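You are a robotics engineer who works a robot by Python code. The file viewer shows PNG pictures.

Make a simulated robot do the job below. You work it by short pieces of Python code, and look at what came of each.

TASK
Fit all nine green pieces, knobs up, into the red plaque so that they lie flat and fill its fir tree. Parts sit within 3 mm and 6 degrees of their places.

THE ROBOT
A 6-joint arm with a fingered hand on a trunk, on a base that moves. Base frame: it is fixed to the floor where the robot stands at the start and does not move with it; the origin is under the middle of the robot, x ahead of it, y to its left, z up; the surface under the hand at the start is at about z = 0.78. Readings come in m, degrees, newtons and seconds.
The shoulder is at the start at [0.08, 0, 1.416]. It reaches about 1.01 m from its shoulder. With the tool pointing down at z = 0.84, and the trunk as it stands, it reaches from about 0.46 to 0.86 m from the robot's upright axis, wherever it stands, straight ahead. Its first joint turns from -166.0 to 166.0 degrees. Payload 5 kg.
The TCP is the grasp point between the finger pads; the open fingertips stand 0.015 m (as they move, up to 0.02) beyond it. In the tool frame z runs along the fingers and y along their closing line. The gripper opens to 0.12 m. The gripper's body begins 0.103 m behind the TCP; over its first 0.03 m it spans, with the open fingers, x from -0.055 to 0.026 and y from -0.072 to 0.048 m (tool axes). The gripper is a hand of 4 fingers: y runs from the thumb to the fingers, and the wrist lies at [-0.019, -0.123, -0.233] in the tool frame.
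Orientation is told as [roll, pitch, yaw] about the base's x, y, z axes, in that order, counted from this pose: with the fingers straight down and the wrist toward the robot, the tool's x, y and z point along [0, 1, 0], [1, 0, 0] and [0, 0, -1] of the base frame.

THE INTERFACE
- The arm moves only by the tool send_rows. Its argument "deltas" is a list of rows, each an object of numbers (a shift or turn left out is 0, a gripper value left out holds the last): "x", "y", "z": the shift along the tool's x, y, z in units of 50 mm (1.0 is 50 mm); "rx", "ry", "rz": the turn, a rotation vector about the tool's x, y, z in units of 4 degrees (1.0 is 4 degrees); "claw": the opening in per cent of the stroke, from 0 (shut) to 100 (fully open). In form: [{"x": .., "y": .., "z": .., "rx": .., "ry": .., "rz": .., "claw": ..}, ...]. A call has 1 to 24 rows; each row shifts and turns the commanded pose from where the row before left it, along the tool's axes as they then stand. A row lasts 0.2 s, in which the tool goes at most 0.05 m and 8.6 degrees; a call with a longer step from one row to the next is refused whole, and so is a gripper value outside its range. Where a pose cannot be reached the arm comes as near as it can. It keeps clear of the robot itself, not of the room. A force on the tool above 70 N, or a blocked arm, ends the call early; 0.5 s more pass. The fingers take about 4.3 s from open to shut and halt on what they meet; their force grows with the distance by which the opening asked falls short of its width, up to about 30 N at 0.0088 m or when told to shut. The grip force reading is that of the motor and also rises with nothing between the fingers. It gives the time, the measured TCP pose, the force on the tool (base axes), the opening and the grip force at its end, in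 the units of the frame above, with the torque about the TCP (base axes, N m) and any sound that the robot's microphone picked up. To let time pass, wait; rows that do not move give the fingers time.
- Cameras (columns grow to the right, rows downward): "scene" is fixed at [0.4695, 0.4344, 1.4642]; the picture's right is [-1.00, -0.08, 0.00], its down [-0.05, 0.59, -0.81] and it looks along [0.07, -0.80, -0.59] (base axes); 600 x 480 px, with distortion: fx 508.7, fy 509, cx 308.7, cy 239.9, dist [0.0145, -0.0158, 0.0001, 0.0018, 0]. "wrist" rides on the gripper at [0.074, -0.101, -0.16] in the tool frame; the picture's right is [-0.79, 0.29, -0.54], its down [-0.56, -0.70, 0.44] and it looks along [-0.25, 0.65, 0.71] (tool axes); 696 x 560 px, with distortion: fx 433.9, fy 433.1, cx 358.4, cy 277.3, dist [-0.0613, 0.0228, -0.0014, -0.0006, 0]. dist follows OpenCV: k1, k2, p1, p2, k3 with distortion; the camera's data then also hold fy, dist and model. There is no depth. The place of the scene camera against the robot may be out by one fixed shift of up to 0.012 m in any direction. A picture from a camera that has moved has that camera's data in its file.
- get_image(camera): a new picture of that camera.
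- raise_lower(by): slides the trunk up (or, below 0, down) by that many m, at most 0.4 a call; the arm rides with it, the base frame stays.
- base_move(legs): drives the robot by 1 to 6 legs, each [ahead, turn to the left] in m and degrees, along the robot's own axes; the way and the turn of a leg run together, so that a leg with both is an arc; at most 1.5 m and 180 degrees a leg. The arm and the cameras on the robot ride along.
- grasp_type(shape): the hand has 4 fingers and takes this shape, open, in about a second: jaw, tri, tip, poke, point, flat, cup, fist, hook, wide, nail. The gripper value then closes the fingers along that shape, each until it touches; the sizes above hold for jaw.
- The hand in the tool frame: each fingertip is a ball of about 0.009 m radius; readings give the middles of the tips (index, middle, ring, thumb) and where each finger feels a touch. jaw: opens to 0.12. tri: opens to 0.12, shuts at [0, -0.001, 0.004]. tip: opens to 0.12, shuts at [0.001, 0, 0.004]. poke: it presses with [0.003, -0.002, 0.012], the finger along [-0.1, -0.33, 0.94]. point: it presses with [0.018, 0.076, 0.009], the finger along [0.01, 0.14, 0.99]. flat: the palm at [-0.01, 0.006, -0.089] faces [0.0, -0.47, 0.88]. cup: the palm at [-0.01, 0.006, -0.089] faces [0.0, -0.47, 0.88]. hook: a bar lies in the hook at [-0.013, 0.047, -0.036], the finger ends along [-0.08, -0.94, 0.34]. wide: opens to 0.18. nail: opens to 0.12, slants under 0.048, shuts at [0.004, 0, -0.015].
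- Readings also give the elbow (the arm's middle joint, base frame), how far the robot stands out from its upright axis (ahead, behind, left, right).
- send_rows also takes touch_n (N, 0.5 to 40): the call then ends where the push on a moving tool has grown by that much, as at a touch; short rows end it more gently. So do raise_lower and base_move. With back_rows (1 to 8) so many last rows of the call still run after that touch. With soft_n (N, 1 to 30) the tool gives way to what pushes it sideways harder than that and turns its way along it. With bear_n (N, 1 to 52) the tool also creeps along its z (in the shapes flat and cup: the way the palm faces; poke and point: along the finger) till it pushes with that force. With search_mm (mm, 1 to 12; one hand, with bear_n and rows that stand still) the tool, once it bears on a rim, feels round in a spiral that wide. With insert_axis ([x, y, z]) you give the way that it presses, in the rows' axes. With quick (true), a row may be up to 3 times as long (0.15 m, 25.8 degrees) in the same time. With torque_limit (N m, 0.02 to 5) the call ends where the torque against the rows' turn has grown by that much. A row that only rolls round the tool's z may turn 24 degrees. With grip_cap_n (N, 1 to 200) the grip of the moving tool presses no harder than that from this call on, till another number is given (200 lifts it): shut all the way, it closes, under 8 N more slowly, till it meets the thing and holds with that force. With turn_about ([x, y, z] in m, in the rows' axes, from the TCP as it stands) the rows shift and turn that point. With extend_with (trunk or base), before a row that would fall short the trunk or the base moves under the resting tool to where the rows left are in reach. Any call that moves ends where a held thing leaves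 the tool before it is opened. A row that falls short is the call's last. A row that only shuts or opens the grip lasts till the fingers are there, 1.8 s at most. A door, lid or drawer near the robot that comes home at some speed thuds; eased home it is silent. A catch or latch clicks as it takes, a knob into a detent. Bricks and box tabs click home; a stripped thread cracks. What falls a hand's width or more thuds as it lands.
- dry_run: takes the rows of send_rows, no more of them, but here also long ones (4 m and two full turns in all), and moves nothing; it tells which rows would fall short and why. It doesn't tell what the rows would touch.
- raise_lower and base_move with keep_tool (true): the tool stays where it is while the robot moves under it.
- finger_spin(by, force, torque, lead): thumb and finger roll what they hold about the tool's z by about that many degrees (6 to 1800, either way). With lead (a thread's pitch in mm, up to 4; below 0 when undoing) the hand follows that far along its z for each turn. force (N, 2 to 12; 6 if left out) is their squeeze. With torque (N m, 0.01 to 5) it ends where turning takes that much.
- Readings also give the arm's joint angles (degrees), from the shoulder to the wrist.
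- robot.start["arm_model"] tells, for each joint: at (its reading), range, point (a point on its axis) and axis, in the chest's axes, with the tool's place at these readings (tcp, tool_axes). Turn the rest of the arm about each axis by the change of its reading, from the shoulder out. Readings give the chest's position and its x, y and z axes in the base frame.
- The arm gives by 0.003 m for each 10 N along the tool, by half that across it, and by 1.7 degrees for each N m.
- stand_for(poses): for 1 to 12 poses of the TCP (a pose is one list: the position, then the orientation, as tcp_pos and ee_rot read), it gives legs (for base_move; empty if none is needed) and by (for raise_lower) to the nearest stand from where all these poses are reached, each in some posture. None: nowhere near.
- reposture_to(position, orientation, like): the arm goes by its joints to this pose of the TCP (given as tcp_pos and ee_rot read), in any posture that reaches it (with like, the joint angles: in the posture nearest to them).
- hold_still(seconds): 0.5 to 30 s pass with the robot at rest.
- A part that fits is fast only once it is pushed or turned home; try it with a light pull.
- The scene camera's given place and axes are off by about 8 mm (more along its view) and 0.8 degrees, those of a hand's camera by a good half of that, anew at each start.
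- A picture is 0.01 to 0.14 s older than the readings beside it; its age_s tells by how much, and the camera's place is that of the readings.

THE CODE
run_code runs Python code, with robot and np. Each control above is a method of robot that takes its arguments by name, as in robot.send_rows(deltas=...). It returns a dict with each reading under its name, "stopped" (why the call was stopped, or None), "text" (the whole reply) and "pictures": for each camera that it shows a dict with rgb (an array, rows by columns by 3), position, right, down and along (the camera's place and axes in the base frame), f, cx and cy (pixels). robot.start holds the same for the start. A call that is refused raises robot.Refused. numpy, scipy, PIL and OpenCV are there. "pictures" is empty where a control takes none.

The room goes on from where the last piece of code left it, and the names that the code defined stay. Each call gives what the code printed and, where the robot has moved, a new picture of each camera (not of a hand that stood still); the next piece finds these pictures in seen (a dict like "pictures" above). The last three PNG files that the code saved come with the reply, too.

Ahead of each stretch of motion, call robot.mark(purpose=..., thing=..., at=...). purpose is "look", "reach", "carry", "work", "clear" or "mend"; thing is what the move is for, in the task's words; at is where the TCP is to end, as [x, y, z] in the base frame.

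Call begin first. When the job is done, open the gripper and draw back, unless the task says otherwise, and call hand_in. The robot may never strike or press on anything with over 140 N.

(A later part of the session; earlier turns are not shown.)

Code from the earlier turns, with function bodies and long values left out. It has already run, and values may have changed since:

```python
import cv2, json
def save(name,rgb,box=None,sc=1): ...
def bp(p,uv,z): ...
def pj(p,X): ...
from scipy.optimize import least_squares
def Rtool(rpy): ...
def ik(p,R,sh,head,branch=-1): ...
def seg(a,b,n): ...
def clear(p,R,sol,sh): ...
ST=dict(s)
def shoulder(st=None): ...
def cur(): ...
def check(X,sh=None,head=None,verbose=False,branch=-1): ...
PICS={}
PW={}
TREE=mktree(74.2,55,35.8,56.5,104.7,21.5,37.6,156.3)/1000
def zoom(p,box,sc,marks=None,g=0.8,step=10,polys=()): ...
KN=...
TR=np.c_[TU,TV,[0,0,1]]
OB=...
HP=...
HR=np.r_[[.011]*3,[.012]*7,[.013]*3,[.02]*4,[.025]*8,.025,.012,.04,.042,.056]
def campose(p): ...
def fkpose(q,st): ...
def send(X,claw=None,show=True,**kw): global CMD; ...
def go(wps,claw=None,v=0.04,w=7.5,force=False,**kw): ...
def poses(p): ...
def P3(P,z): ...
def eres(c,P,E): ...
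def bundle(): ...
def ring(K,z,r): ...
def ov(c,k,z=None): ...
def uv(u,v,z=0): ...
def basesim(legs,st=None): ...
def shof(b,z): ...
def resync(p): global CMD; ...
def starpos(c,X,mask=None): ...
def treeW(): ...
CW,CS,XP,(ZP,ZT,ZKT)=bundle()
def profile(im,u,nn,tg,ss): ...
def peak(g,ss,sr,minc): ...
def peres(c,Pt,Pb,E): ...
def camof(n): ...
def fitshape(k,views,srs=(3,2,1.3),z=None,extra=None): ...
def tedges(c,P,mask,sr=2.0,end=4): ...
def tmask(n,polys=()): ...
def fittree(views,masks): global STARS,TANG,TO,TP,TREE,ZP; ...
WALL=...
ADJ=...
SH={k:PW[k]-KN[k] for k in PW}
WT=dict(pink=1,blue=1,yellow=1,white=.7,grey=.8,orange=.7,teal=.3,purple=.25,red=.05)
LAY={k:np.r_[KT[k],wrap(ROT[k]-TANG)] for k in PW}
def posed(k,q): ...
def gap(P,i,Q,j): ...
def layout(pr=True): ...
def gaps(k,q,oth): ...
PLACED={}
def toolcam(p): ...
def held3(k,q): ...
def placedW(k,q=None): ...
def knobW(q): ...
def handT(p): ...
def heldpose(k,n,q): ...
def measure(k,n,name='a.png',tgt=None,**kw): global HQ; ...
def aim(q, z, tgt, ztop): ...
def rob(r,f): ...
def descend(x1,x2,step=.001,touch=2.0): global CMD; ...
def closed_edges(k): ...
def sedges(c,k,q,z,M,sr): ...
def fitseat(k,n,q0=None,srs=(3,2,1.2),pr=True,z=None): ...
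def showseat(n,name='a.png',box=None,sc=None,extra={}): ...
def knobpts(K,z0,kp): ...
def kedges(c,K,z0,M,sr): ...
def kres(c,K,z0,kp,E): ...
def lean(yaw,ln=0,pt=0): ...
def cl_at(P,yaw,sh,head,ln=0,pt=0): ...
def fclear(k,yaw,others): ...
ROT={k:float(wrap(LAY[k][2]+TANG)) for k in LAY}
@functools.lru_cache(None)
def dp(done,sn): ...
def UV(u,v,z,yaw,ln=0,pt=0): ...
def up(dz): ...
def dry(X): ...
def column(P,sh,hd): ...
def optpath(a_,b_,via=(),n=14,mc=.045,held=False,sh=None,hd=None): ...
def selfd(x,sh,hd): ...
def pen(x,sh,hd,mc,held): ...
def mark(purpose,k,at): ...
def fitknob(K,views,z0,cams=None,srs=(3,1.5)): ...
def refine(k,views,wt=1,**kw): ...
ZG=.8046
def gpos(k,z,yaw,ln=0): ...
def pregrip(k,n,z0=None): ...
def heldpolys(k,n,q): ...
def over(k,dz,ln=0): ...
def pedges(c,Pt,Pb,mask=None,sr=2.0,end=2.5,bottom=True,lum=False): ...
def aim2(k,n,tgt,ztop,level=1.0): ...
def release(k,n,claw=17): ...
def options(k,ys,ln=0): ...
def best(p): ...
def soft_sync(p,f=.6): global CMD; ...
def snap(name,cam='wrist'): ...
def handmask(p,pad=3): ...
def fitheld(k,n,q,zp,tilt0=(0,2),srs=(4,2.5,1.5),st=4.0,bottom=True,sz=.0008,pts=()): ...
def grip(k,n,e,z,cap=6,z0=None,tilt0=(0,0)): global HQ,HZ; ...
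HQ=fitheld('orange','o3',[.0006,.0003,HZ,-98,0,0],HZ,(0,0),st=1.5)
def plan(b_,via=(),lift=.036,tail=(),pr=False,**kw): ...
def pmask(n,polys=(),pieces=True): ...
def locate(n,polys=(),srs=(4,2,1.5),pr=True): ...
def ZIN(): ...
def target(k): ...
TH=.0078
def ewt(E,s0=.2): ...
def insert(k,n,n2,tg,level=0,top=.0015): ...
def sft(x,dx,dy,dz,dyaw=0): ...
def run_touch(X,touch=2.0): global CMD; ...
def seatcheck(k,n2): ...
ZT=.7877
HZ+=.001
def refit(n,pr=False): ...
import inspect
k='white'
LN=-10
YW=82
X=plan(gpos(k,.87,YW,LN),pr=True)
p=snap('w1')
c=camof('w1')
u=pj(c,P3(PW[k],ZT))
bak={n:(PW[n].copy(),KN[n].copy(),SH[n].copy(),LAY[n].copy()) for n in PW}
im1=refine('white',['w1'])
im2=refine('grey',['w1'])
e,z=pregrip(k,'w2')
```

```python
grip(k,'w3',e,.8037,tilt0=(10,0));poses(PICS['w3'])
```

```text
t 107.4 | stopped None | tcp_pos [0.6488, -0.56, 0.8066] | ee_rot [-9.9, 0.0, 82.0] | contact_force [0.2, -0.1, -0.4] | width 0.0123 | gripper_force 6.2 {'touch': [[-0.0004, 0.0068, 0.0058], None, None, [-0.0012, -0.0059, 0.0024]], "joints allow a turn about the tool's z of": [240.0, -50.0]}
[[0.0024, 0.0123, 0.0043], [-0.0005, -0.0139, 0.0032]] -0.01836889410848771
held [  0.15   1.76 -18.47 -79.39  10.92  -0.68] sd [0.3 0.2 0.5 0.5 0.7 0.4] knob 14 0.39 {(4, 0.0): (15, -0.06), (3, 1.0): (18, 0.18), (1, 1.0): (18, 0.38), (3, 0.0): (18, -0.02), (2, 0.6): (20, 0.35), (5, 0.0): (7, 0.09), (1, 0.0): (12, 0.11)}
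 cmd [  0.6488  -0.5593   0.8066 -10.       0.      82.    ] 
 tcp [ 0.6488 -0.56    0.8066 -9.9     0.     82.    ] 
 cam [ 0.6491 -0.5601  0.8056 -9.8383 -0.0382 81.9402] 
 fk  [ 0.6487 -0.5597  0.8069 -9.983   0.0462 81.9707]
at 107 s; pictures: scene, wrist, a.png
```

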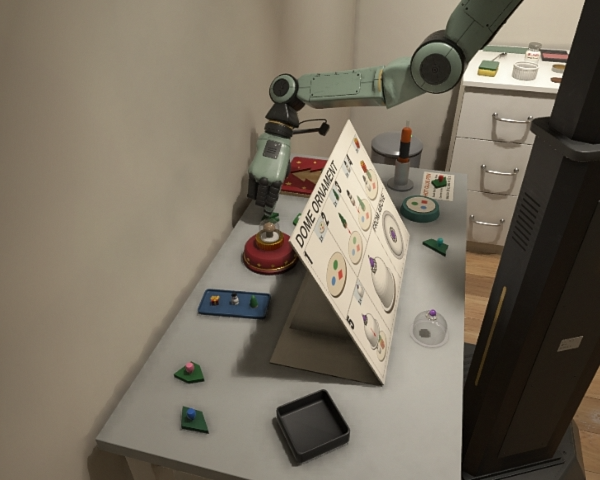

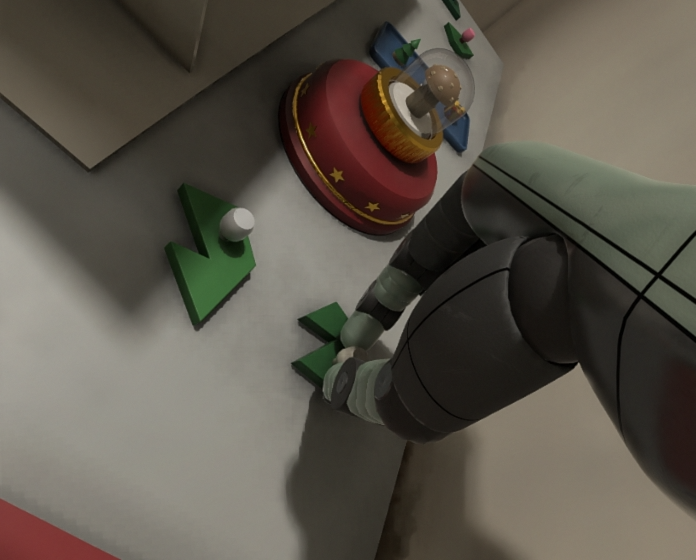

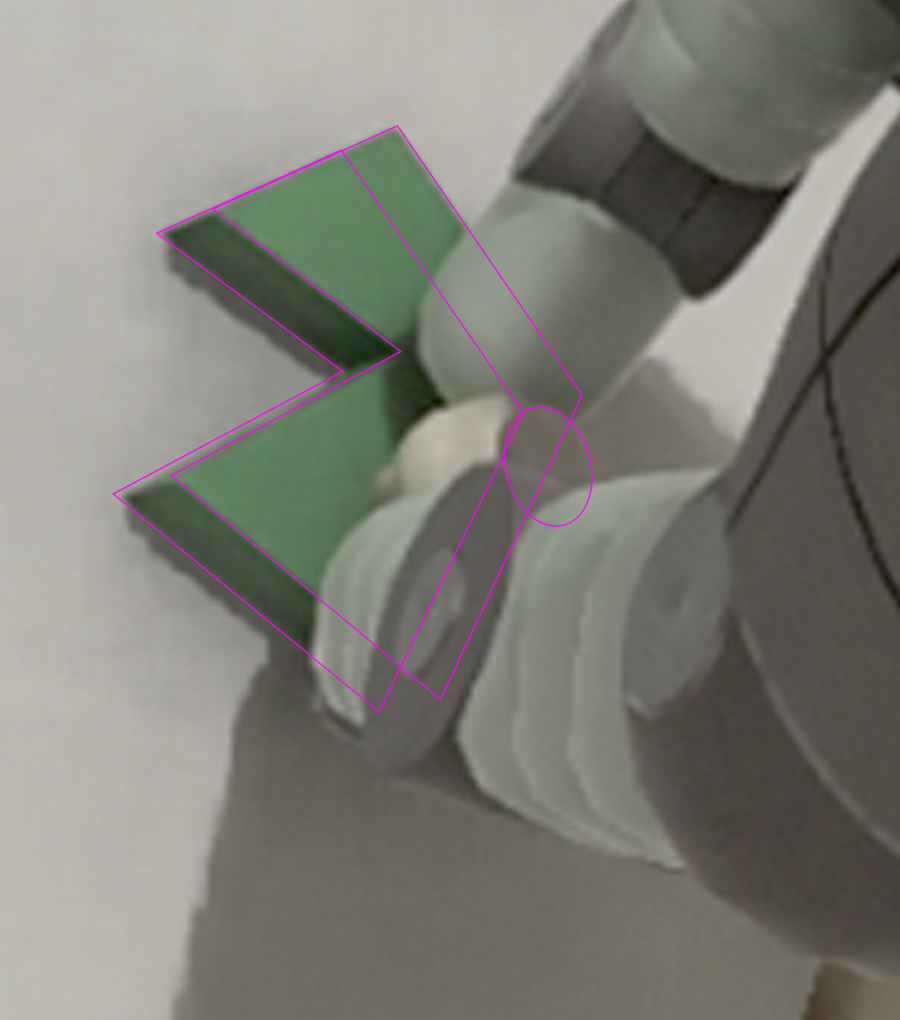

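```python
X=plan(over(k,.04,LN),tail=[over(k,.025,LN)],pr=True);print(over(k,.025,LN))
```

```text
rows 18 clear (0.023, 'card', 17) limits ok True qmin [ -54.   -8.    0.   57.   -0.  -85. -111.] qmax [-40.  23.   0. 104.  39. -55. -16.]
every row is in reach
clr [33, 33, 33, 40, 49, 53, 56, 58, 62, 66, 71, 73, 69, 62, 52, 36, 23, 23] cam 0.071
[[  0.736  -0.438   0.814 -10.      0.     82.   ]
 [  0.736  -0.438   0.837 -10.      0.     82.   ]
 [  0.712  -0.463   0.853  -8.149   0.079  70.756]
 [  0.693  -0.493   0.859  -5.786   0.442  56.254]
 [  0.679  -0.522   0.862  -4.278   0.909  41.642]
 [  0.665  -0.551   0.863  -3.821   1.28   26.959]
 [  0.652  -0.578   0.865  -4.462   1.309  12.28 ]
 [  0.64   -0.599   0.864  -6.63    0.735  -2.236]
 [  0.633  -0.605   0.858 -10.      0.    -13.594]]
[  0.5179  -0.7053   0.8467 -10.       0.     -13.5943]
at 107 s; pictures: scene, wrist
```

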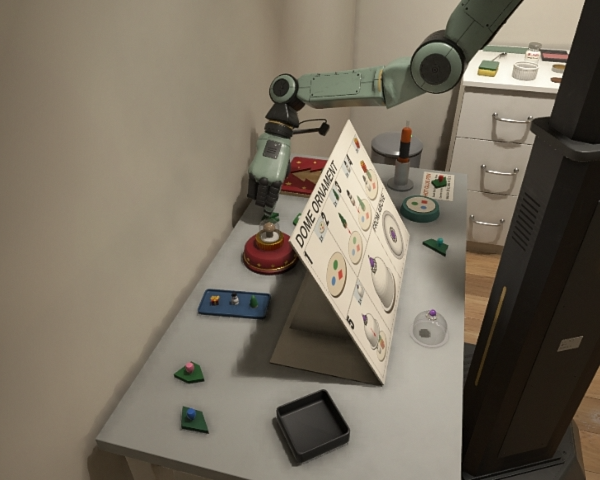

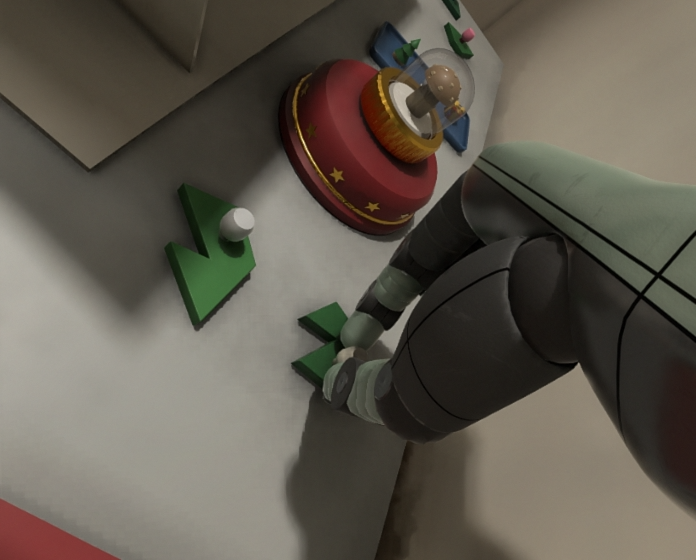

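```python
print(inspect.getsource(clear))
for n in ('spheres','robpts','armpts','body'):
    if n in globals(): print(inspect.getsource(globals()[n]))
print({n:(np.round(np.min(v.data if hasattr(v,'query') else v,0),3),np.round(np.max(v.data if hasattr(v,'query') else v,0),3)) for n,v in OB.items()} if isinstance(OB,dict) else type(OB))
```

```text
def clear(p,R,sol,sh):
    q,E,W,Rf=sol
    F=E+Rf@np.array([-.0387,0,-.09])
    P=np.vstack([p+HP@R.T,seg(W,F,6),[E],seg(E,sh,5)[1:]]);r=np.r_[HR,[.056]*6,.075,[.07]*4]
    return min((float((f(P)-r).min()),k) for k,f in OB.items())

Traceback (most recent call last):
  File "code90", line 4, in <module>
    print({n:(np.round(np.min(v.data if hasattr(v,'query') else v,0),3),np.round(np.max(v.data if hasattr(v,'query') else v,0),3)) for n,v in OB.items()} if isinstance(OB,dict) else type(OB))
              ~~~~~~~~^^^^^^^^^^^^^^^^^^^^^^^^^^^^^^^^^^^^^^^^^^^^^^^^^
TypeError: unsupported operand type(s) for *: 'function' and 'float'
at 107 s; pictures: none, as the robot has not moved
```

```python
def parts(x,ob,sh=None,hd=None,n=4):
    if sh is None: sh,hd=shoulder()
    R=Rtool(x[3:]);q,E,W,Rf=ik(x[:3],R,sh,hd);F=E+Rf@np.array([-.0387,0,-.09])
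    P=np.vstack([x[:3]+HP@R.T,seg(W,F,6),[E],seg(E,sh,5)[1:]]);r=np.r_[HR,[.056]*6,.075,[.07]*4];d=OB[ob](P)-r
    for i in np.argsort(d)[:n]: print(i,'hand',HP[i].round(3) if i<len(HP) else i-len(HP),r[i],P[i].round(3),(P[i]@TR).round(3),round(d[i],3))
parts(over(k,.025,LN),'card');parts(over(k,-.006,LN),'card');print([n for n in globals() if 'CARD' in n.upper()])
print(np.c_[HP,HR].round(3))
```

```text
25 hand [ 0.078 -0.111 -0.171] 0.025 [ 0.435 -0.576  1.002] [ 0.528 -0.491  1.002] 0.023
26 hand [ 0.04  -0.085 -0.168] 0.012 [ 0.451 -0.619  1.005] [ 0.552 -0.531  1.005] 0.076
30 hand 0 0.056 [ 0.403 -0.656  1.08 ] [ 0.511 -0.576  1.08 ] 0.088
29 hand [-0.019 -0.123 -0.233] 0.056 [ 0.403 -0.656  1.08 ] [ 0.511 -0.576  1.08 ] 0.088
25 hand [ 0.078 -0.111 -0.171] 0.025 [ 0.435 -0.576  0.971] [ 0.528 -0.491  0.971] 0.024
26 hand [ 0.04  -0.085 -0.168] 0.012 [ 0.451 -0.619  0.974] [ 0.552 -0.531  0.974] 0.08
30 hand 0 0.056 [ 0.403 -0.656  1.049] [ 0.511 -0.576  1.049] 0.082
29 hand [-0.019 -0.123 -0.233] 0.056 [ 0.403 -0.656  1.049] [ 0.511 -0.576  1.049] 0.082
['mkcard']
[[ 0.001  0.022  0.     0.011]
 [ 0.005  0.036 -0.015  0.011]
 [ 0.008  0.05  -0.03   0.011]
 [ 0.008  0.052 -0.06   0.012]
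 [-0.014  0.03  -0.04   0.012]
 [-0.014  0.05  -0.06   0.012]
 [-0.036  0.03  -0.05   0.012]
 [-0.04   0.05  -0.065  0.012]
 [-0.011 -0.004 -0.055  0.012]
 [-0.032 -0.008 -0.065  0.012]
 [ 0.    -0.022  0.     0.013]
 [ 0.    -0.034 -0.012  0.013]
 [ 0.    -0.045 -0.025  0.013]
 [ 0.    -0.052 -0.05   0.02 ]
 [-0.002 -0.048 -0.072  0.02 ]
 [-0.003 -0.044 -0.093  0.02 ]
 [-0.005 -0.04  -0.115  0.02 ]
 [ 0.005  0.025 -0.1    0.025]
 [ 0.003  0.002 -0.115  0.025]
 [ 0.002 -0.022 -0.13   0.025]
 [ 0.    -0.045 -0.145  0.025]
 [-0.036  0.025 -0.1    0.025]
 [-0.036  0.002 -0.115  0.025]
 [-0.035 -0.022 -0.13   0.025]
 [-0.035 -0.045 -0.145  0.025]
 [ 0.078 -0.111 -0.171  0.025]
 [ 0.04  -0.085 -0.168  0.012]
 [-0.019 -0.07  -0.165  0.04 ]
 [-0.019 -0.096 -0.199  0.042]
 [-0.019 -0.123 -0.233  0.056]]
at 107 s; pictures: none, as the robot has not moved
```

```python
print([c.cell_contents for c in OB['card'].__closure__])
tiles=[cv2.resize(PICS[n]['rgb'],(464,373)) for n in ('y4','y5','p1','o1','w1','y6')]
save('a.png',np.vstack([np.hstack(tiles[:3]),np.hstack(tiles[3:])]))
print((bp(camof('w1'),[50,231],.782)@TR), (bp(camof('w2'),[90,163],.782)@TR))
```

```text
[array([[ 0.1786,  0.4907,  0.8528],
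       [ 0.9839, -0.0925, -0.1528],
       [ 0.0039,  0.8664, -0.4993]]), array([ 0.4368, -0.3117,  0.9147]), array([0.2113, 0.1514, 0.003 ])]
[[ 0.6007 -0.4404  0.782 ]] [[ 0.6001 -0.4401  0.782 ]]
at 107 s; pictures: a.png
```

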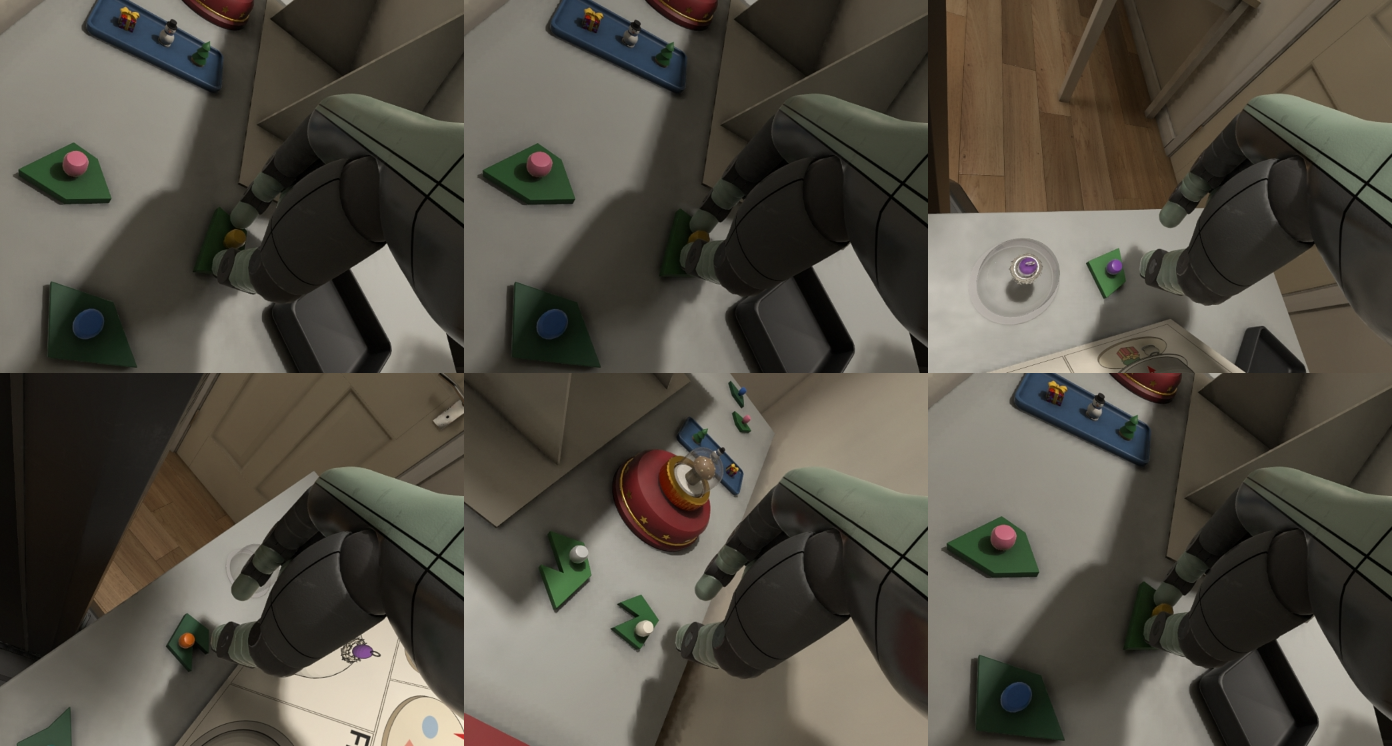

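```python
mark('carry',k,over(k,-.006,LN));r=send(X)
n='w4';p=snap(n);print(p['pin']);T0=(10,1)
HQ=fitheld(k,n,HQ,HZ,tilt0=T0)
locate(n,heldpolys(k,n,HQ)[:2]);tg=target(k)
q,z=measure(k,n,tgt=tg,sz=.0004,tilt0=T0)
```

```text
t 111.4 | stopped None | tcp_pos [0.5182, -0.7046, 0.844] | ee_rot [-9.7, -0.2, -13.5] | contact_force [-0.4, 0.2, 0.2] | width 0.0112 | gripper_force 6.3 {'touch': [[0.0002, 0.0069, 0.0046], None, None, [-0.0011, -0.0061, 0.0037]], "joints allow a turn about the tool's z of": [150.0, -150.0]}
[-0.0001  0.0001]
held [ -0.     1.96 -18.69 -77.92  10.91   1.52] sd [0.4 0.2 0.5 0.5 0.8 0.4] knob 14 0.24 {(4, 0.0): (14, -0.04), (3, 1.0): (18, 0.13), (1, 1.0): (17, 0.36), (3, 0.0): (18, 0.09), (2, 0.6): (19, 1.86), (5, 0.0): (7, 0.16), (1, 0.0): (12, 0.73)}
loc [ 1.19 -0.09 -0.54  0.49 -0.62 -0.83] stars 3 {0: -0.1, 1: -0.14, 2: 0.05, 3: -0.04, 4: 0.33, 7: 0.01, 9: -0.07, 10: -0.01}
target [ 0.92 -0.23 -0.9 ] {'w0': [-0.1, 0.4], 'w1': [1.8, 2.2], 'w2': [0.5, 0.9], 'purple': [0.2, -0.0]}
held [ -0.21   2.07 -18.38 -78.02  10.87   1.58] sd [0.3 0.2 0.3 0.5 0.8 0.4] knob 14 0.24 {(4, 0.0): (14, 0.0), (3, 1.0): (18, 0.15), (1, 1.0): (17, 0.44), (3, 0.0): (18, 0.09), (2, 0.6): (19, 1.86), (5, 0.0): (7, 0.17), (1, 0.0): (12, 0.77)}
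loc [ 1.19 -0.09 -0.54  0.49 -0.62 -0.83] stars 3 {0: -0.1, 1: -0.14, 2: 0.05, 3: -0.04, 4: 0.33, 7: 0.01, 9: -0.07, 10: -0.01}
piece-target (mm,mm,deg) [-0.61  0.31  2.03] underside over rim mm 22.36 tilt 1.8 
 gaps {'w0': [0.8, 0.3], 'w1': [1.0, 0.6], 'w2': [0.8, 0.4], 'purple': [1.2, -0.2]}
at 111 s; pictures: scene, wrist, a.png
```

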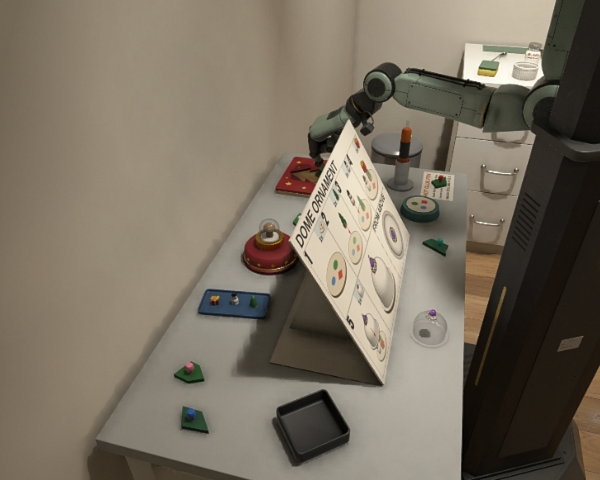

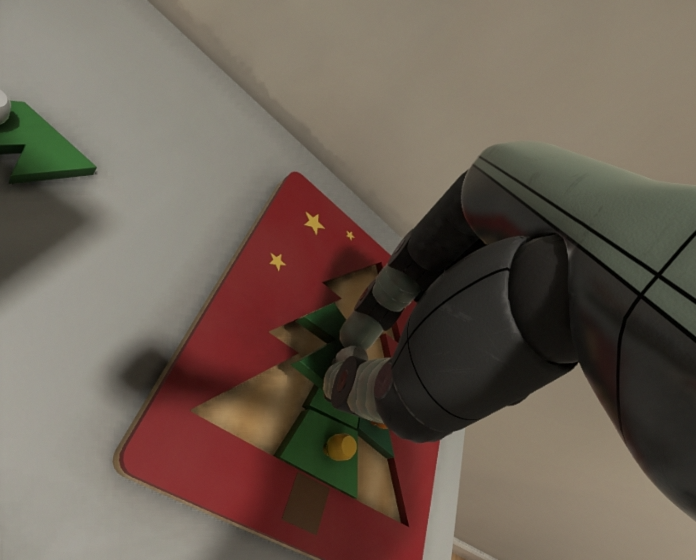

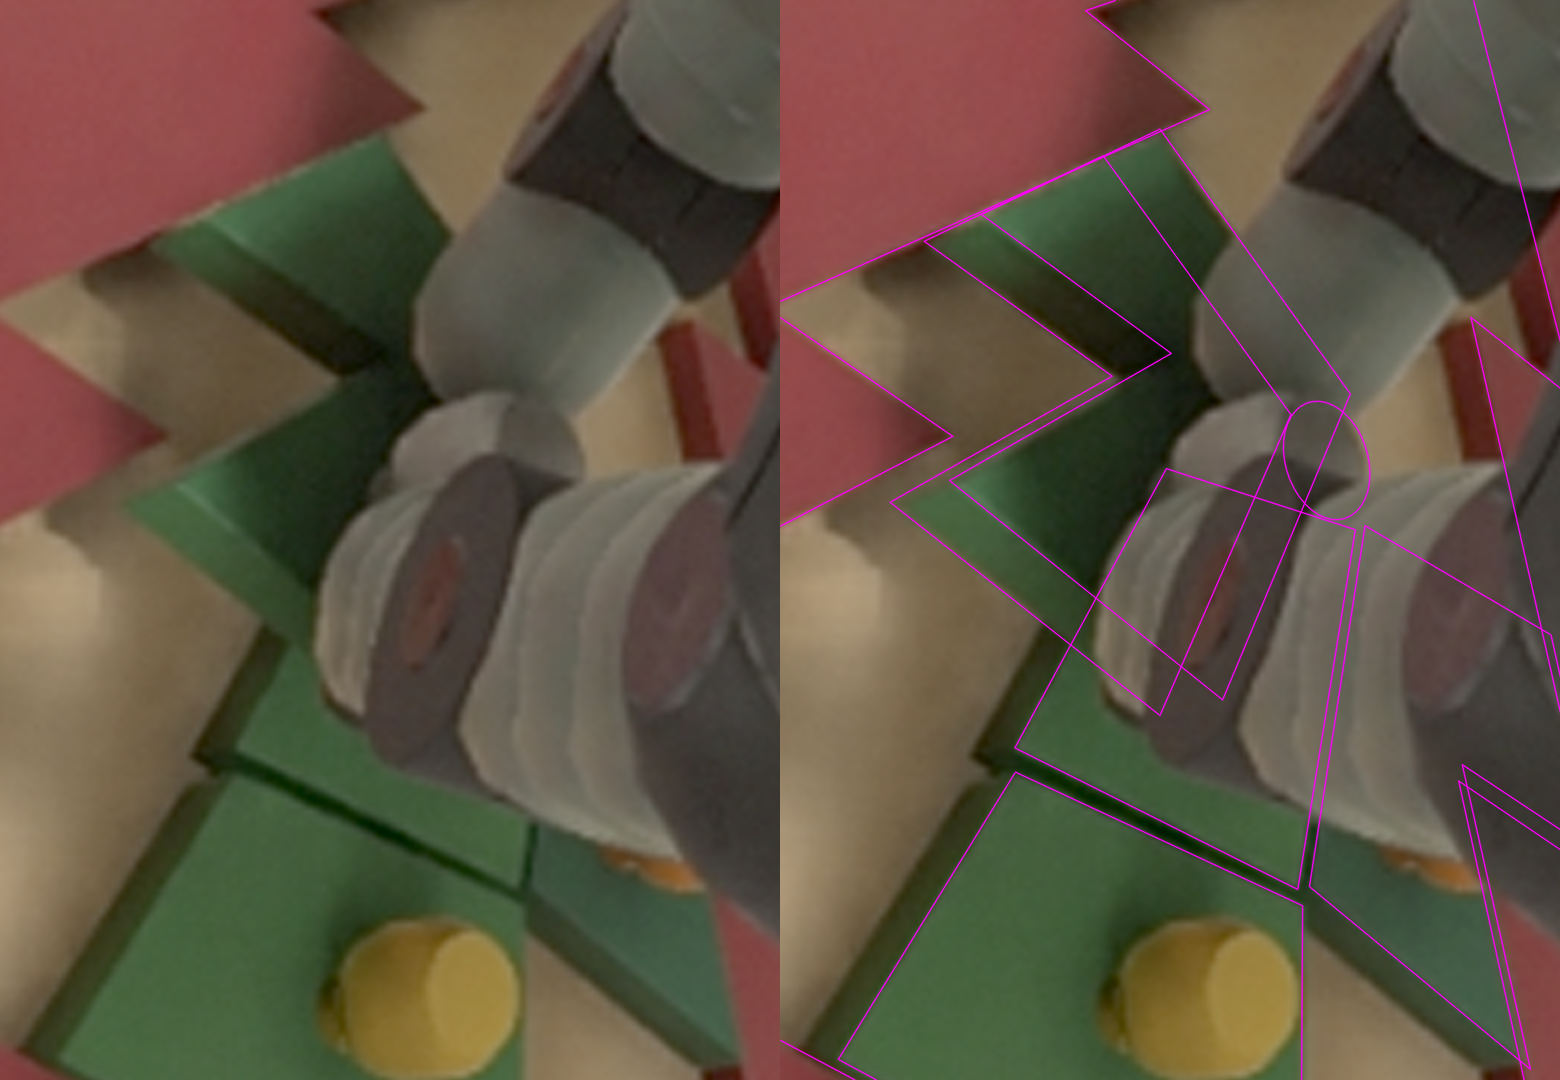

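```python
print(WT)
def visible(k,upto=None):
    out=[]
    for n in PICS:
        try: c=camof(n)
        except Exception: continue
        if c['rgb'].shape[0]!=560: continue
        P=P3(PW[k],ZT)
        if ((P-c['position'])@c['along']).min()<.05: continue
        if np.abs((P-c['position'])@np.c_[c['right'],c['down']]/((P-c['position'])@c['along'])[:,None]).max()>1.1: continue
        u=pj(c,P);ok=(u[:,0]>2)&(u[:,0]<693)&(u[:,1]>2)&(u[:,1]<557);M=handmask(PICS[n])
        ok=[o and not M[int(b),int(a)] for o,(a,b) in zip(ok,u)]
        if sum(ok)>=2: out.append((n,int(sum(ok)),int(np.ptp(u,axis=0).max())))
        if n==upto: break
    return out
for l in ('white','grey','red','teal','pink','blue'): print(l,visible(l,'w2'))
```

```text
{'pink': 1, 'blue': 1, 'yellow': 1, 'white': 1, 'grey': 1, 'orange': 1, 'teal': 0.3, 'purple': 1, 'red': 0.05}
white [('w0', 4, 29), ('v1', 6, 57), ('y8', 6, 37), ('y9', 6, 38), ('p4', 3, 53), ('p5', 3, 54), ('p6', 5, 56), ('p7', 6, 56), ('o4', 6, 78), ('o5', 6, 79), ('o6', 5, 82), ('o7', 5, 81), ('o8', 5, 80), ('o9', 5, 81), ('o10', 4, 81), ('o11', 4, 85), ('o12', 4, 82), ('w1', 6, 81), ('w2', 5, 95)]
grey [('w0', 5, 38), ('v1', 6, 82), ('y7', 6, 36), ('y8', 6, 51), ('y9', 6, 53), ('y10', 5, 61), ('y11', 4, 64), ('y12', 4, 64), ('y13', 4, 64), ('y14', 5, 64), ('o4', 4, 150), ('o5', 4, 155), ('o6', 4, 162), ('o7', 4, 159), ('o8', 4, 157), ('o9', 4, 159), ('o10', 4, 160), ('o11', 3, 171), ('o12', 4, 162), ('w1', 6, 115), ('w2', 6, 139)]
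red [('y2', 4, 16), ('y3', 4, 17), ('y4', 4, 17), ('y5', 4, 17), ('y6', 4, 17), ('y7', 4, 15), ('p4', 2, 128)]
teal [('w0', 3, 72), ('y1', 2, 51), ('y2', 3, 33), ('y3', 5, 35), ('y4', 5, 35), ('y5', 5, 35), ('y6', 5, 35), ('p4', 5, 37), ('p5', 5, 37), ('p6', 5, 37), ('p7', 5, 37), ('o1', 2, 158)]
pink [('w0', 5, 38), ('y1', 5, 52), ('y2', 5, 121), ('y3', 5, 139), ('y4', 5, 139), ('y5', 5, 139), ('y6', 5, 139), ('y7', 5, 102), ('y10', 5, 23), ('y11', 5, 23), ('y12', 4, 23), ('y13', 4, 23), ('y14', 4, 23), ('w1', 5, 30), ('w2', 5, 33)]
blue [('y1', 4, 78), ('y2', 4, 114), ('y3', 4, 134), ('y4', 4, 134), ('y5', 4, 134), ('y6', 4, 134), ('y7', 4, 94), ('w1', 4, 39)]
at 111 s; pictures: none, as the robot has not moved
```

```python
im1=refine('white',['v1','p7','o4','o5','w2','w1']);im2=refine('grey',['v1','y9','o4','w4','w2','w1'])
save('b.png',np.vstack([im1[:,:1200],im1[:,1200:]]));save('c.png',np.vstack([im2[:,:1200],im2[:,1200:]]))
for n in ('white','grey'): print(np.round(SH[n]*1000,1).tolist(),'\n',np.round(bak[n][2]*1000,1).tolist())
print({l:np.round((PLACED[l]-LAY[l])*[1000,1000,1],1) for l in PLACED})
```

```text
white n [95, 88, 121, 123, 107, 136] rms [0.11, 0.2, 0.11, 0.12, 0.1, 0.09] off [[0.7, 0.3], [0.3, -0.2], [-0.0, -0.2], [0.0, -0.1], [-0.8, 0.4], [-0.3, -0.2]] 
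   len [33.3 30.5 27.2 21.8 23.1 29.9] ang [102.   93.6  59.6 305.8  54.2 104.9]
knob [ 0.6492 -0.5619] n [35] res 0.17
wall gap, piece gap [0.8972 0.9894]
white [  0.0433   0.0282 -82.4548] {'w0': [0.8, 0.7], 'w1': [0.9, 0.9], 'w2': [0.9, 1.0], 'pink': [1.1, 0.9], 'purple': [0.9, 1.0], 'red': [0.8, -2.0]}
grey n [113, 83, 139, 165, 239, 201] rms [0.15, 0.12, 0.14, 0.11, 0.19, 0.13] off [[0.5, 0.2], [0.7, 0.4], [-0.1, -0.4], [-0.1, -0.1], [-0.7, 0.2], [-0.3, -0.4]] 
   len [39.8 35.4 17.7 36.8 29.2 28.9] ang [125.5  63.5  53.4 304.9  59.9 112.8]
knob [ 0.5728 -0.5319] n [34] res 0.17
wall gap, piece gap [0.8698 1.0215]
grey [ 0.091  -0.0155 81.5018] {'w5': [1.0, 0.9], 'w6': [1.1, 0.8], 'w7': [0.8, 0.8], 'pink': [0.7, 1.3], 'teal': [1.2, 0.9], 'orange': [0.9, 1.0]}
[[17.5, 18.5], [8.1, -13.4], [-21.7, -6.6], [-3.0, 13.2], [-24.6, 16.0], [-8.8, 32.8]] 
 [[17.4, 18.7], [8.2, -13.0], [-21.3, -6.4], [-2.2, 13.5], [-24.4, 16.1], [-8.5, 32.8]]
[[18.8, -4.9], [6.7, -42.9], [-18.7, -18.2], [-1.2, -15.3], [-26.9, 11.1], [1.4, 18.2]] 
 [[19.1, -4.5], [7.0, -42.9], [-18.4, -18.2], [-1.1, -15.2], [-26.5, 10.9], [1.2, 17.9]]
{'yellow': array([-0.4, -0. , -0. ]), 'purple': array([ 0.1,  0.5, -1. ]), 'orange': array([ 0.2,  0.2, -0.3])}
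at 111 s; pictures: b.png, c.png
```

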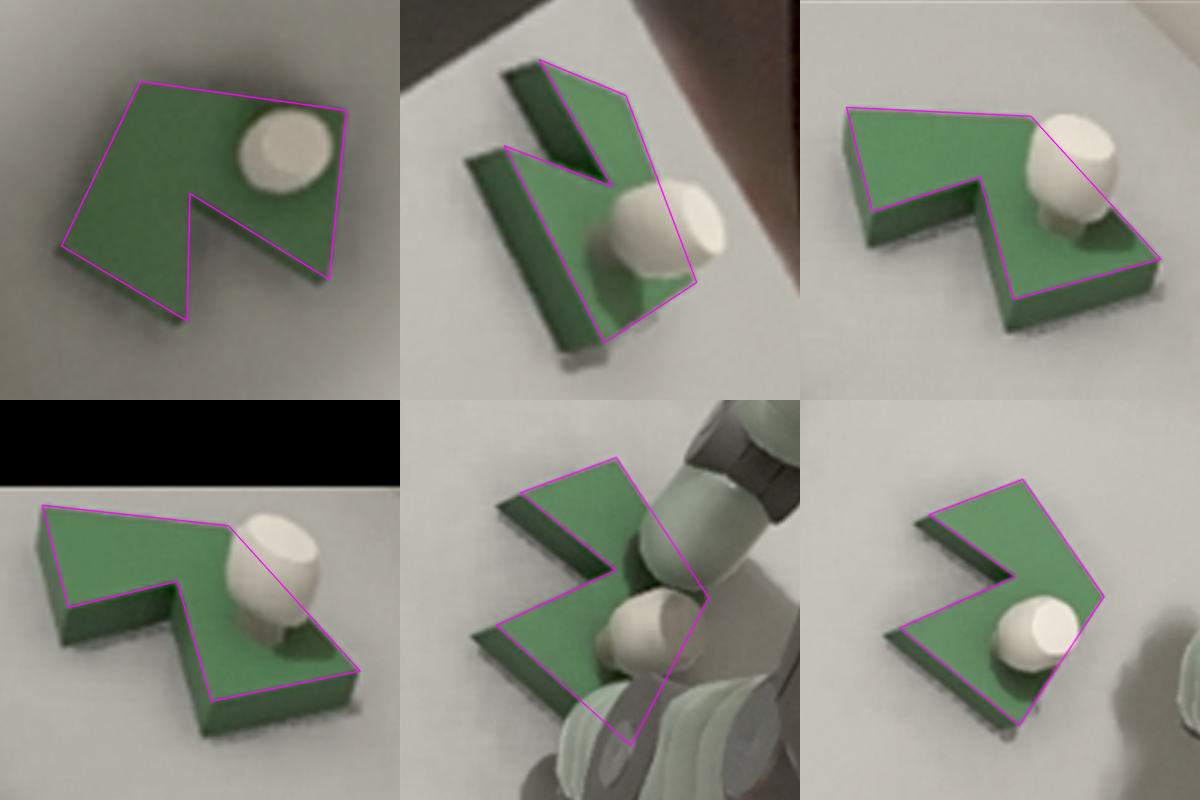

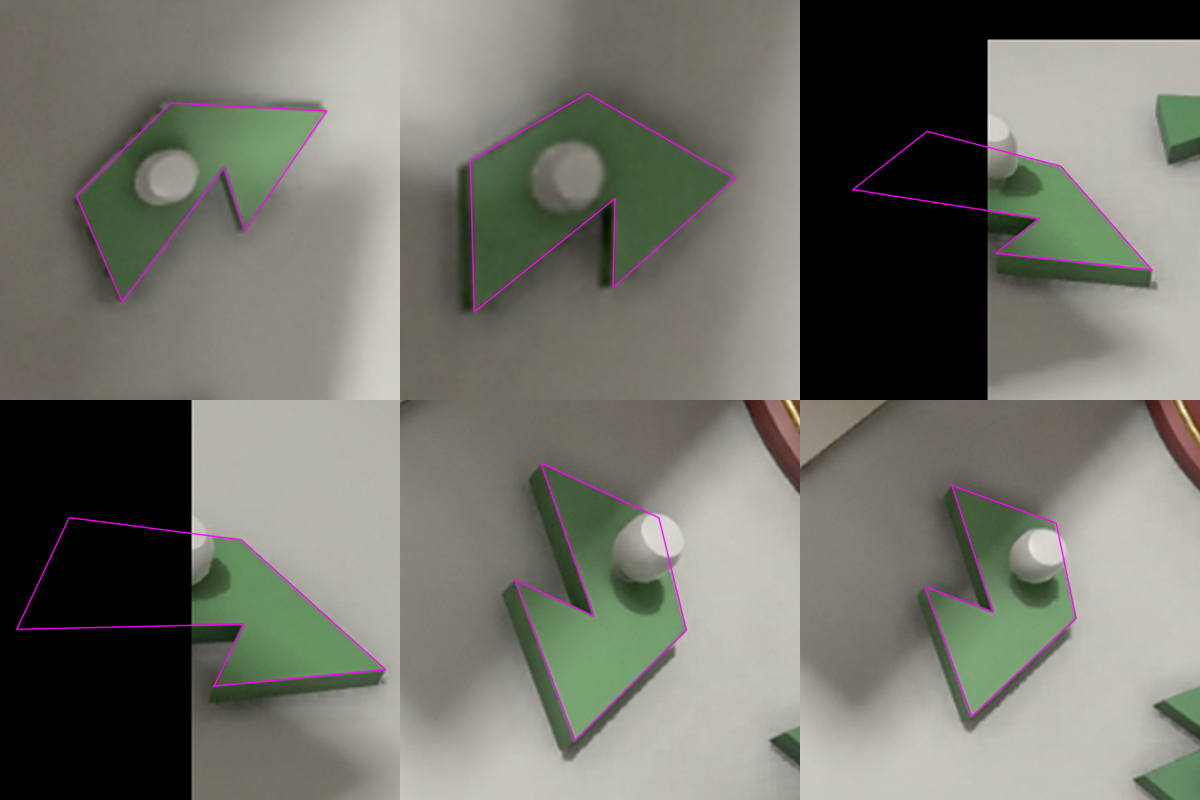

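```python
def target(k,skip=()):
    def res(x):
        g=[];P=posed(k,x);P0=posed(k,LAY[k])
        for kk,i,j in WALL:
            if kk==k: g+=list(-gap(P,i,TREE,j))
        for a_,i,b_,j in ADJ:
            if b_==k: a_,i,b_,j=b_,j,a_,i
            if a_==k: g+=list(gap(P,i,posed(b_,PLACED[b_]),j)) if b_ in PLACED and b_ not in skip else list(gap(P,i,posed(b_,LAY[b_]),j)-gap(P0,i,posed(b_,LAY[b_]),j)+.0015)
        return np.exp(-np.array(g)/.001)
    x=least_squares(res,LAY[k],x_scale=[.001,.001,1]).x;print('target',((x-LAY[k])*[1000,1000,1]).round(2),gaps(k,x,{l:v for l,v in PLACED.items() if l!=k}));return x
n='w4';tg=target(k)
q,z=measure(k,n,tgt=tg,sz=.0005,tilt0=T0)
save('a.png',np.hstack([zoom(PICS[n],(285,295,375,400),9,None,.5,0,polys=pl) for pl in ([],heldpolys(k,n,HQ))]))
```

```text
target [-0.1   0.17 -0.37] {'w0': [0.6, 0.7], 'w1': [0.8, 0.9], 'w2': [0.8, 1.0], 'purple': [0.7, 0.4]}
held [ -0.15   2.05 -18.43 -77.94  10.8    1.38] sd [0.3 0.2 0.4 0.5 0.8 0.4] knob 14 0.24 {(4, 0.0): (14, -0.05), (3, 1.0): (18, 0.06), (1, 1.0): (17, 0.37), (3, 0.0): (18, 0.06), (2, 0.6): (19, 1.52), (5, 0.0): (7, 0.14), (1, 0.0): (13, 0.72)}
loc [ 1.18 -0.09 -0.55  0.49 -0.62 -0.83] stars 3 {0: -0.1, 1: -0.14, 2: 0.05, 3: -0.04, 4: 0.33, 7: 0.01, 9: -0.07, 10: -0.01}
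piece-target (mm,mm,deg) [ 0.45 -0.19  1.71] underside over rim mm 22.32 tilt 1.6 
 gaps {'w0': [1.1, 0.4], 'w1': [1.1, 0.6], 'w2': [0.8, 0.4], 'purple': [1.2, -0.0]}
at 111 s; pictures: a.png
```

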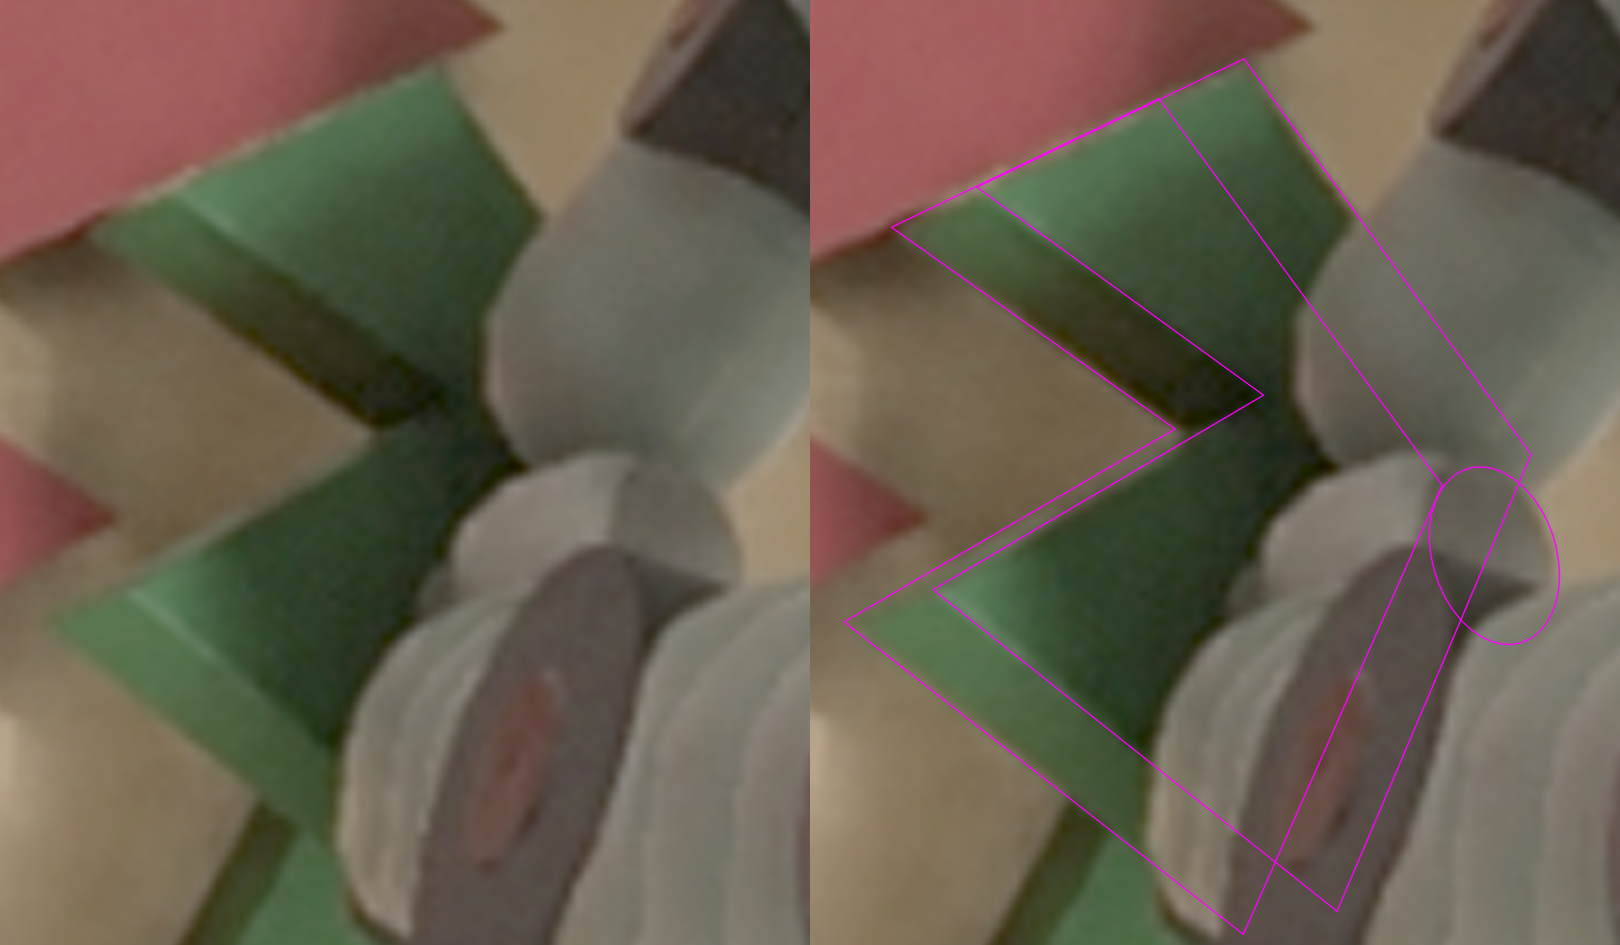

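```python
def away(k,q=None):
    P=posed(k,LAY[k] if q is None else q);o={}
    for a_,i,b_,j in ADJ:
        if b_==k: a_,i,b_,j=b_,j,a_,i
        if a_==k:
            e=P[(i+1)%len(P)]-P[i];nn=np.array([e[1],-e[0]])/np.linalg.norm(e)
            if np.mean(gap(P+nn*.001,i,posed(b_,LAY[b_]),j))<np.mean(gap(P,i,posed(b_,LAY[b_]),j)): nn=-nn
            o[b_]=nn
    return o
print(away(k))
t1=tg+np.r_[away(k)['purple']*.001,0]
X=[aim2(k,n,t1,ZP+TH+h/1000,level=.7) for h in (18,13.5,9,5.5,3.3,1.9,1.0)]
print(X[-1]);check(X)
r=run_touch(X);n='w5';p=snap(n);poses(p);q,z=measure(k,n,tgt=tg,sz=.0005,tilt0=T0);refit(n)
```

```text
{'pink': array([-0.9337,  0.3581]), 'purple': array([0.1566, 0.9877]), 'red': array([ 0.9955, -0.0947])}
[  0.5177  -0.7038   0.8254 -10.8029  -0.7927 -15.2966]
rows 7 clear (0.017, 'card', 0) limits ok True qmin [-47.  -9.   0.  98.  -3. -53. -12.] qmax [-47.  -9.   0. 101.  -3. -50. -12.]
Traceback (most recent call last):
  File "code97", line 14, in <module>
    r=run_touch(X);n='w5';p=snap(n);poses(p);q,z=measure(k,n,tgt=tg,sz=.0005,tilt0=T0);refit(n)
  File "code76", line 5, in run_touch
    X=np.array(X);off=CMD[2]-np.mean([cur()[2],fkpose(ST['joint angles'],ST)[2]]);c0=CMD.copy()
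                                               ~~~~~~^^^^^^^^^^^^^^^^^^^^^^^
  File "code24", line 6, in fkpose
    p_,R_,_,_=fk(np.array(q));Rc=np.array(st['chest axes']).T;T=np.eye(4);T[:3,:3]=Rc@R_;T[:3,3]=st['chest position']+Rc@p_;return xT(T)
              ~~^^^^^^^^^^^^^
  File "code4", line 19, in fk
    return R@T0+t,R@R0,np.array(P),np.array(A)
           ~^~~
ValueError: matmul: Input operand 1 has a mismatch in its core dimension 0, with gufunc signature (n?,k),(k,m?)->(n?,m?) (size 2 is different from 3)
at 111 s; pictures: none, as the robot has not moved
```

```python
TL=(10,1);AM=robot.start['arm_model'];print(AM.keys() if isinstance(AM,dict) else type(AM))
T0=np.array(AM['tcp']);print(fkpose(ST['joint angles'],ST),cur())
import types
used={}
for nm,f in list(globals().items()):
    if isinstance(f,types.FunctionType) and f.__globals__ is globals():
        def names_(co):
            s=set(co.co_names)
            for c_ in co.co_consts:
                if isinstance(c_,types.CodeType): s|=names_(c_)
            return s
        for g in names_(f.__code__):
            if g in globals() and not callable(globals()[g]) and not isinstance(globals()[g],types.ModuleType): used.setdefault(g,[]).append(nm)
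print({g:v[:3] for g,v in used.items()})
```

```text
dict_keys(['at', 'range', 'point', 'axis', 'slides', 'tcp', 'tool_axes'])
[  0.5174  -0.7046   0.8452  -9.7634  -0.188  -13.5399] [  0.5182  -0.7046   0.844   -9.7     -0.2    -13.5   ]
{'c_': ['rays', 'pj', 'ortho'], 'T': ['pj', 'ortho', 'ik'], 'TV': ['uv'], 'TU': ['uv'], 'R0': ['fk'], 'q0': ['fk'], 'PT': ['fk'], 'AX': ['fk'], 'T0': ['fk'], 'RB': ['Rtool', 'xT', 'gpos'], 'WOFF': ['ik', 'pen'], 'A2': ['ik'], 'L2': ['ik'], 'r_': ['ik', 'clear', 'f'], 'Rz0': ['ik'], 'L1': ['ik'], 'A1': ['ik'], 'HP': ['clear', 'yawset', 'pen'], 'OB': ['clear', 'yawset', 'pen'], 'HR': ['clear', 'yawset', 'pen'], 'RG': ['okq'], 'ST': ['poses', 'shoulder', 'cur'], 'CMD': ['poses', 'send', 'go'], 'robot': ['free', 'dr', 'send'], 'Rs': ['dr'], 'p0': ['dr'], 'CAMP': ['vcam', 'campose'], 'wr0': ['vcam'], 'CAMR': ['vcam', 'campose'], 'LOG': ['upd', 'snap'], 's': ['upd'], 's1': ['sc_c'], 'pts': ['sc_c'], 'TANG': ['align', 'treeW', 'fittree'], 'TREE': ['drawsol', 'treeW', 'fittree'], 'v1': ['fo'], 'OBS': ['ob', 'bundle'], 'sc0': ['bundle'], 'TIPOBS': ['bundle'], 'x': ['bundle', 'fitshape', 'fittree'], 'PICS': ['bundle', '_snap', 'camof'], 'FIX': ['bundle'], 'ROT': ['table', 'refine', 'options'], 'KN': ['table', 'ov', 'gpos'], 'PW': ['table', 'ov', 'fitshape'], 'KG': ['table', 'refine', 'over'], 'CW': ['wcam', 'toolcam', '_hm'], 'a': ['ring'], 'ZT': ['ov', 'fitshape', 'refine'], 'GH': ['gpos', 'fitheld', 'pregrip'], 'LEGS': ['basesim'], 'TR': ['basesim', 'plan', 'parts'], 'TO': ['treeW', 'fittree', 'placedW'], 'CS': ['camof'], 'TH': ['fitshape', 'held3', 'measure'], 'ZP': ['fittree', 'ZIN', 'locate'], 'TP': ['fittree'], 'STARS': ['fittree', 'locate'], 'SH': ['posed', 'layout', 'held3'], 'WALL': ['layout', 'gaps', 'closed_edges'], 'WT': ['layout', 'refine'],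 'LAY': ['layout', 'measure', 'fitseat'], 'ADJ': ['layout', 'gaps', 'closed_edges'], 'DIRS': ['fitheld', 'kedges', 'kres'], 'KP': ['fitheld', 'kedges', 'fitknob'], 'PLACED': ['placedW', 'measure', 'closed_edges'], 'HQ': ['measure', 'aim', 'grip'], 'HZ': ['measure', 'grip'], 'FR': ['fclear'], 'FP': ['fclear'], 'ZG': ['grip']}
at 111 s; pictures: none, as the robot has not moved
```

```python
n='w4';X=[aim2(k,n,t1,ZP+TH+h/1000,level=.4) for h in (18,13.5,9,5.5,3.3,1.9,1.0)]
print(X[-1]);check(X)
r=run_touch(X);n='w5';p=snap(n);poses(p);q,z=measure(k,n,tgt=tg,sz=.0005,tilt0=TL);refit(n)
```

```text
[  0.5178  -0.7039   0.8254 -10.4588  -0.453  -15.3003]
rows 7 clear (0.018, 'card', 0) limits ok True qmin [-47.  -9.   0.  98.  -3. -54. -12.] qmax [-47.  -9.   0. 101.  -3. -51. -12.]
113.1 None [0.2, 0.2, 0.1] [[0.0011, 0.0059, 0.0047], None, None, [-0.0005, -0.0066, 0.0035]]
 cmd [  0.5178  -0.7039   0.8254 -10.4588  -0.453  -15.3003] 
 tcp [  0.5165  -0.7029   0.824  -10.6     -0.5    -15.4   ] 
 cam [  0.5184  -0.7032   0.823  -10.5257  -0.5704 -15.4416] 
 fk  [  0.5169  -0.7026   0.8243 -10.5748  -0.4517 -15.4963]
held [ -0.41   2.19 -18.16 -80.42  10.3    2.46] sd [0.3 0.2 0.4 0.5 0.7 0.4] knob 14 0.51 {(4, 0.0): (14, -0.11), (1, 1.0): (19, 0.34), (3, 0.0): (18, 0.08), (2, 0.6): (19, 0.63), (5, 0.0): (7, 0.06), (1, 0.0): (12, 0.4)}
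loc [ 0.95 -0.3   1.79  0.9  -0.41 -0.76] stars 3 {0: -0.11, 2: 0.28, 3: -0.01, 4: 0.1, 9: -0.04, 10: -0.02}
piece-target (mm,mm,deg) [-0.47  2.14 -2.77] underside over rim mm 1.53 tilt 1.9 
 gaps {'w0': [-1.8, -0.4], 'w1': [0.5, 1.7], 'w2': [-0.9, 0.4], 'purple': [1.6, 2.9]}
{'yellow': [-0.4, -0.1, 0.2], 'purple': [0.1, 0.5, -1.0], 'orange': [0.1, 0.2, -0.5]}
at 113 s; pictures: scene, wrist, a.png
```

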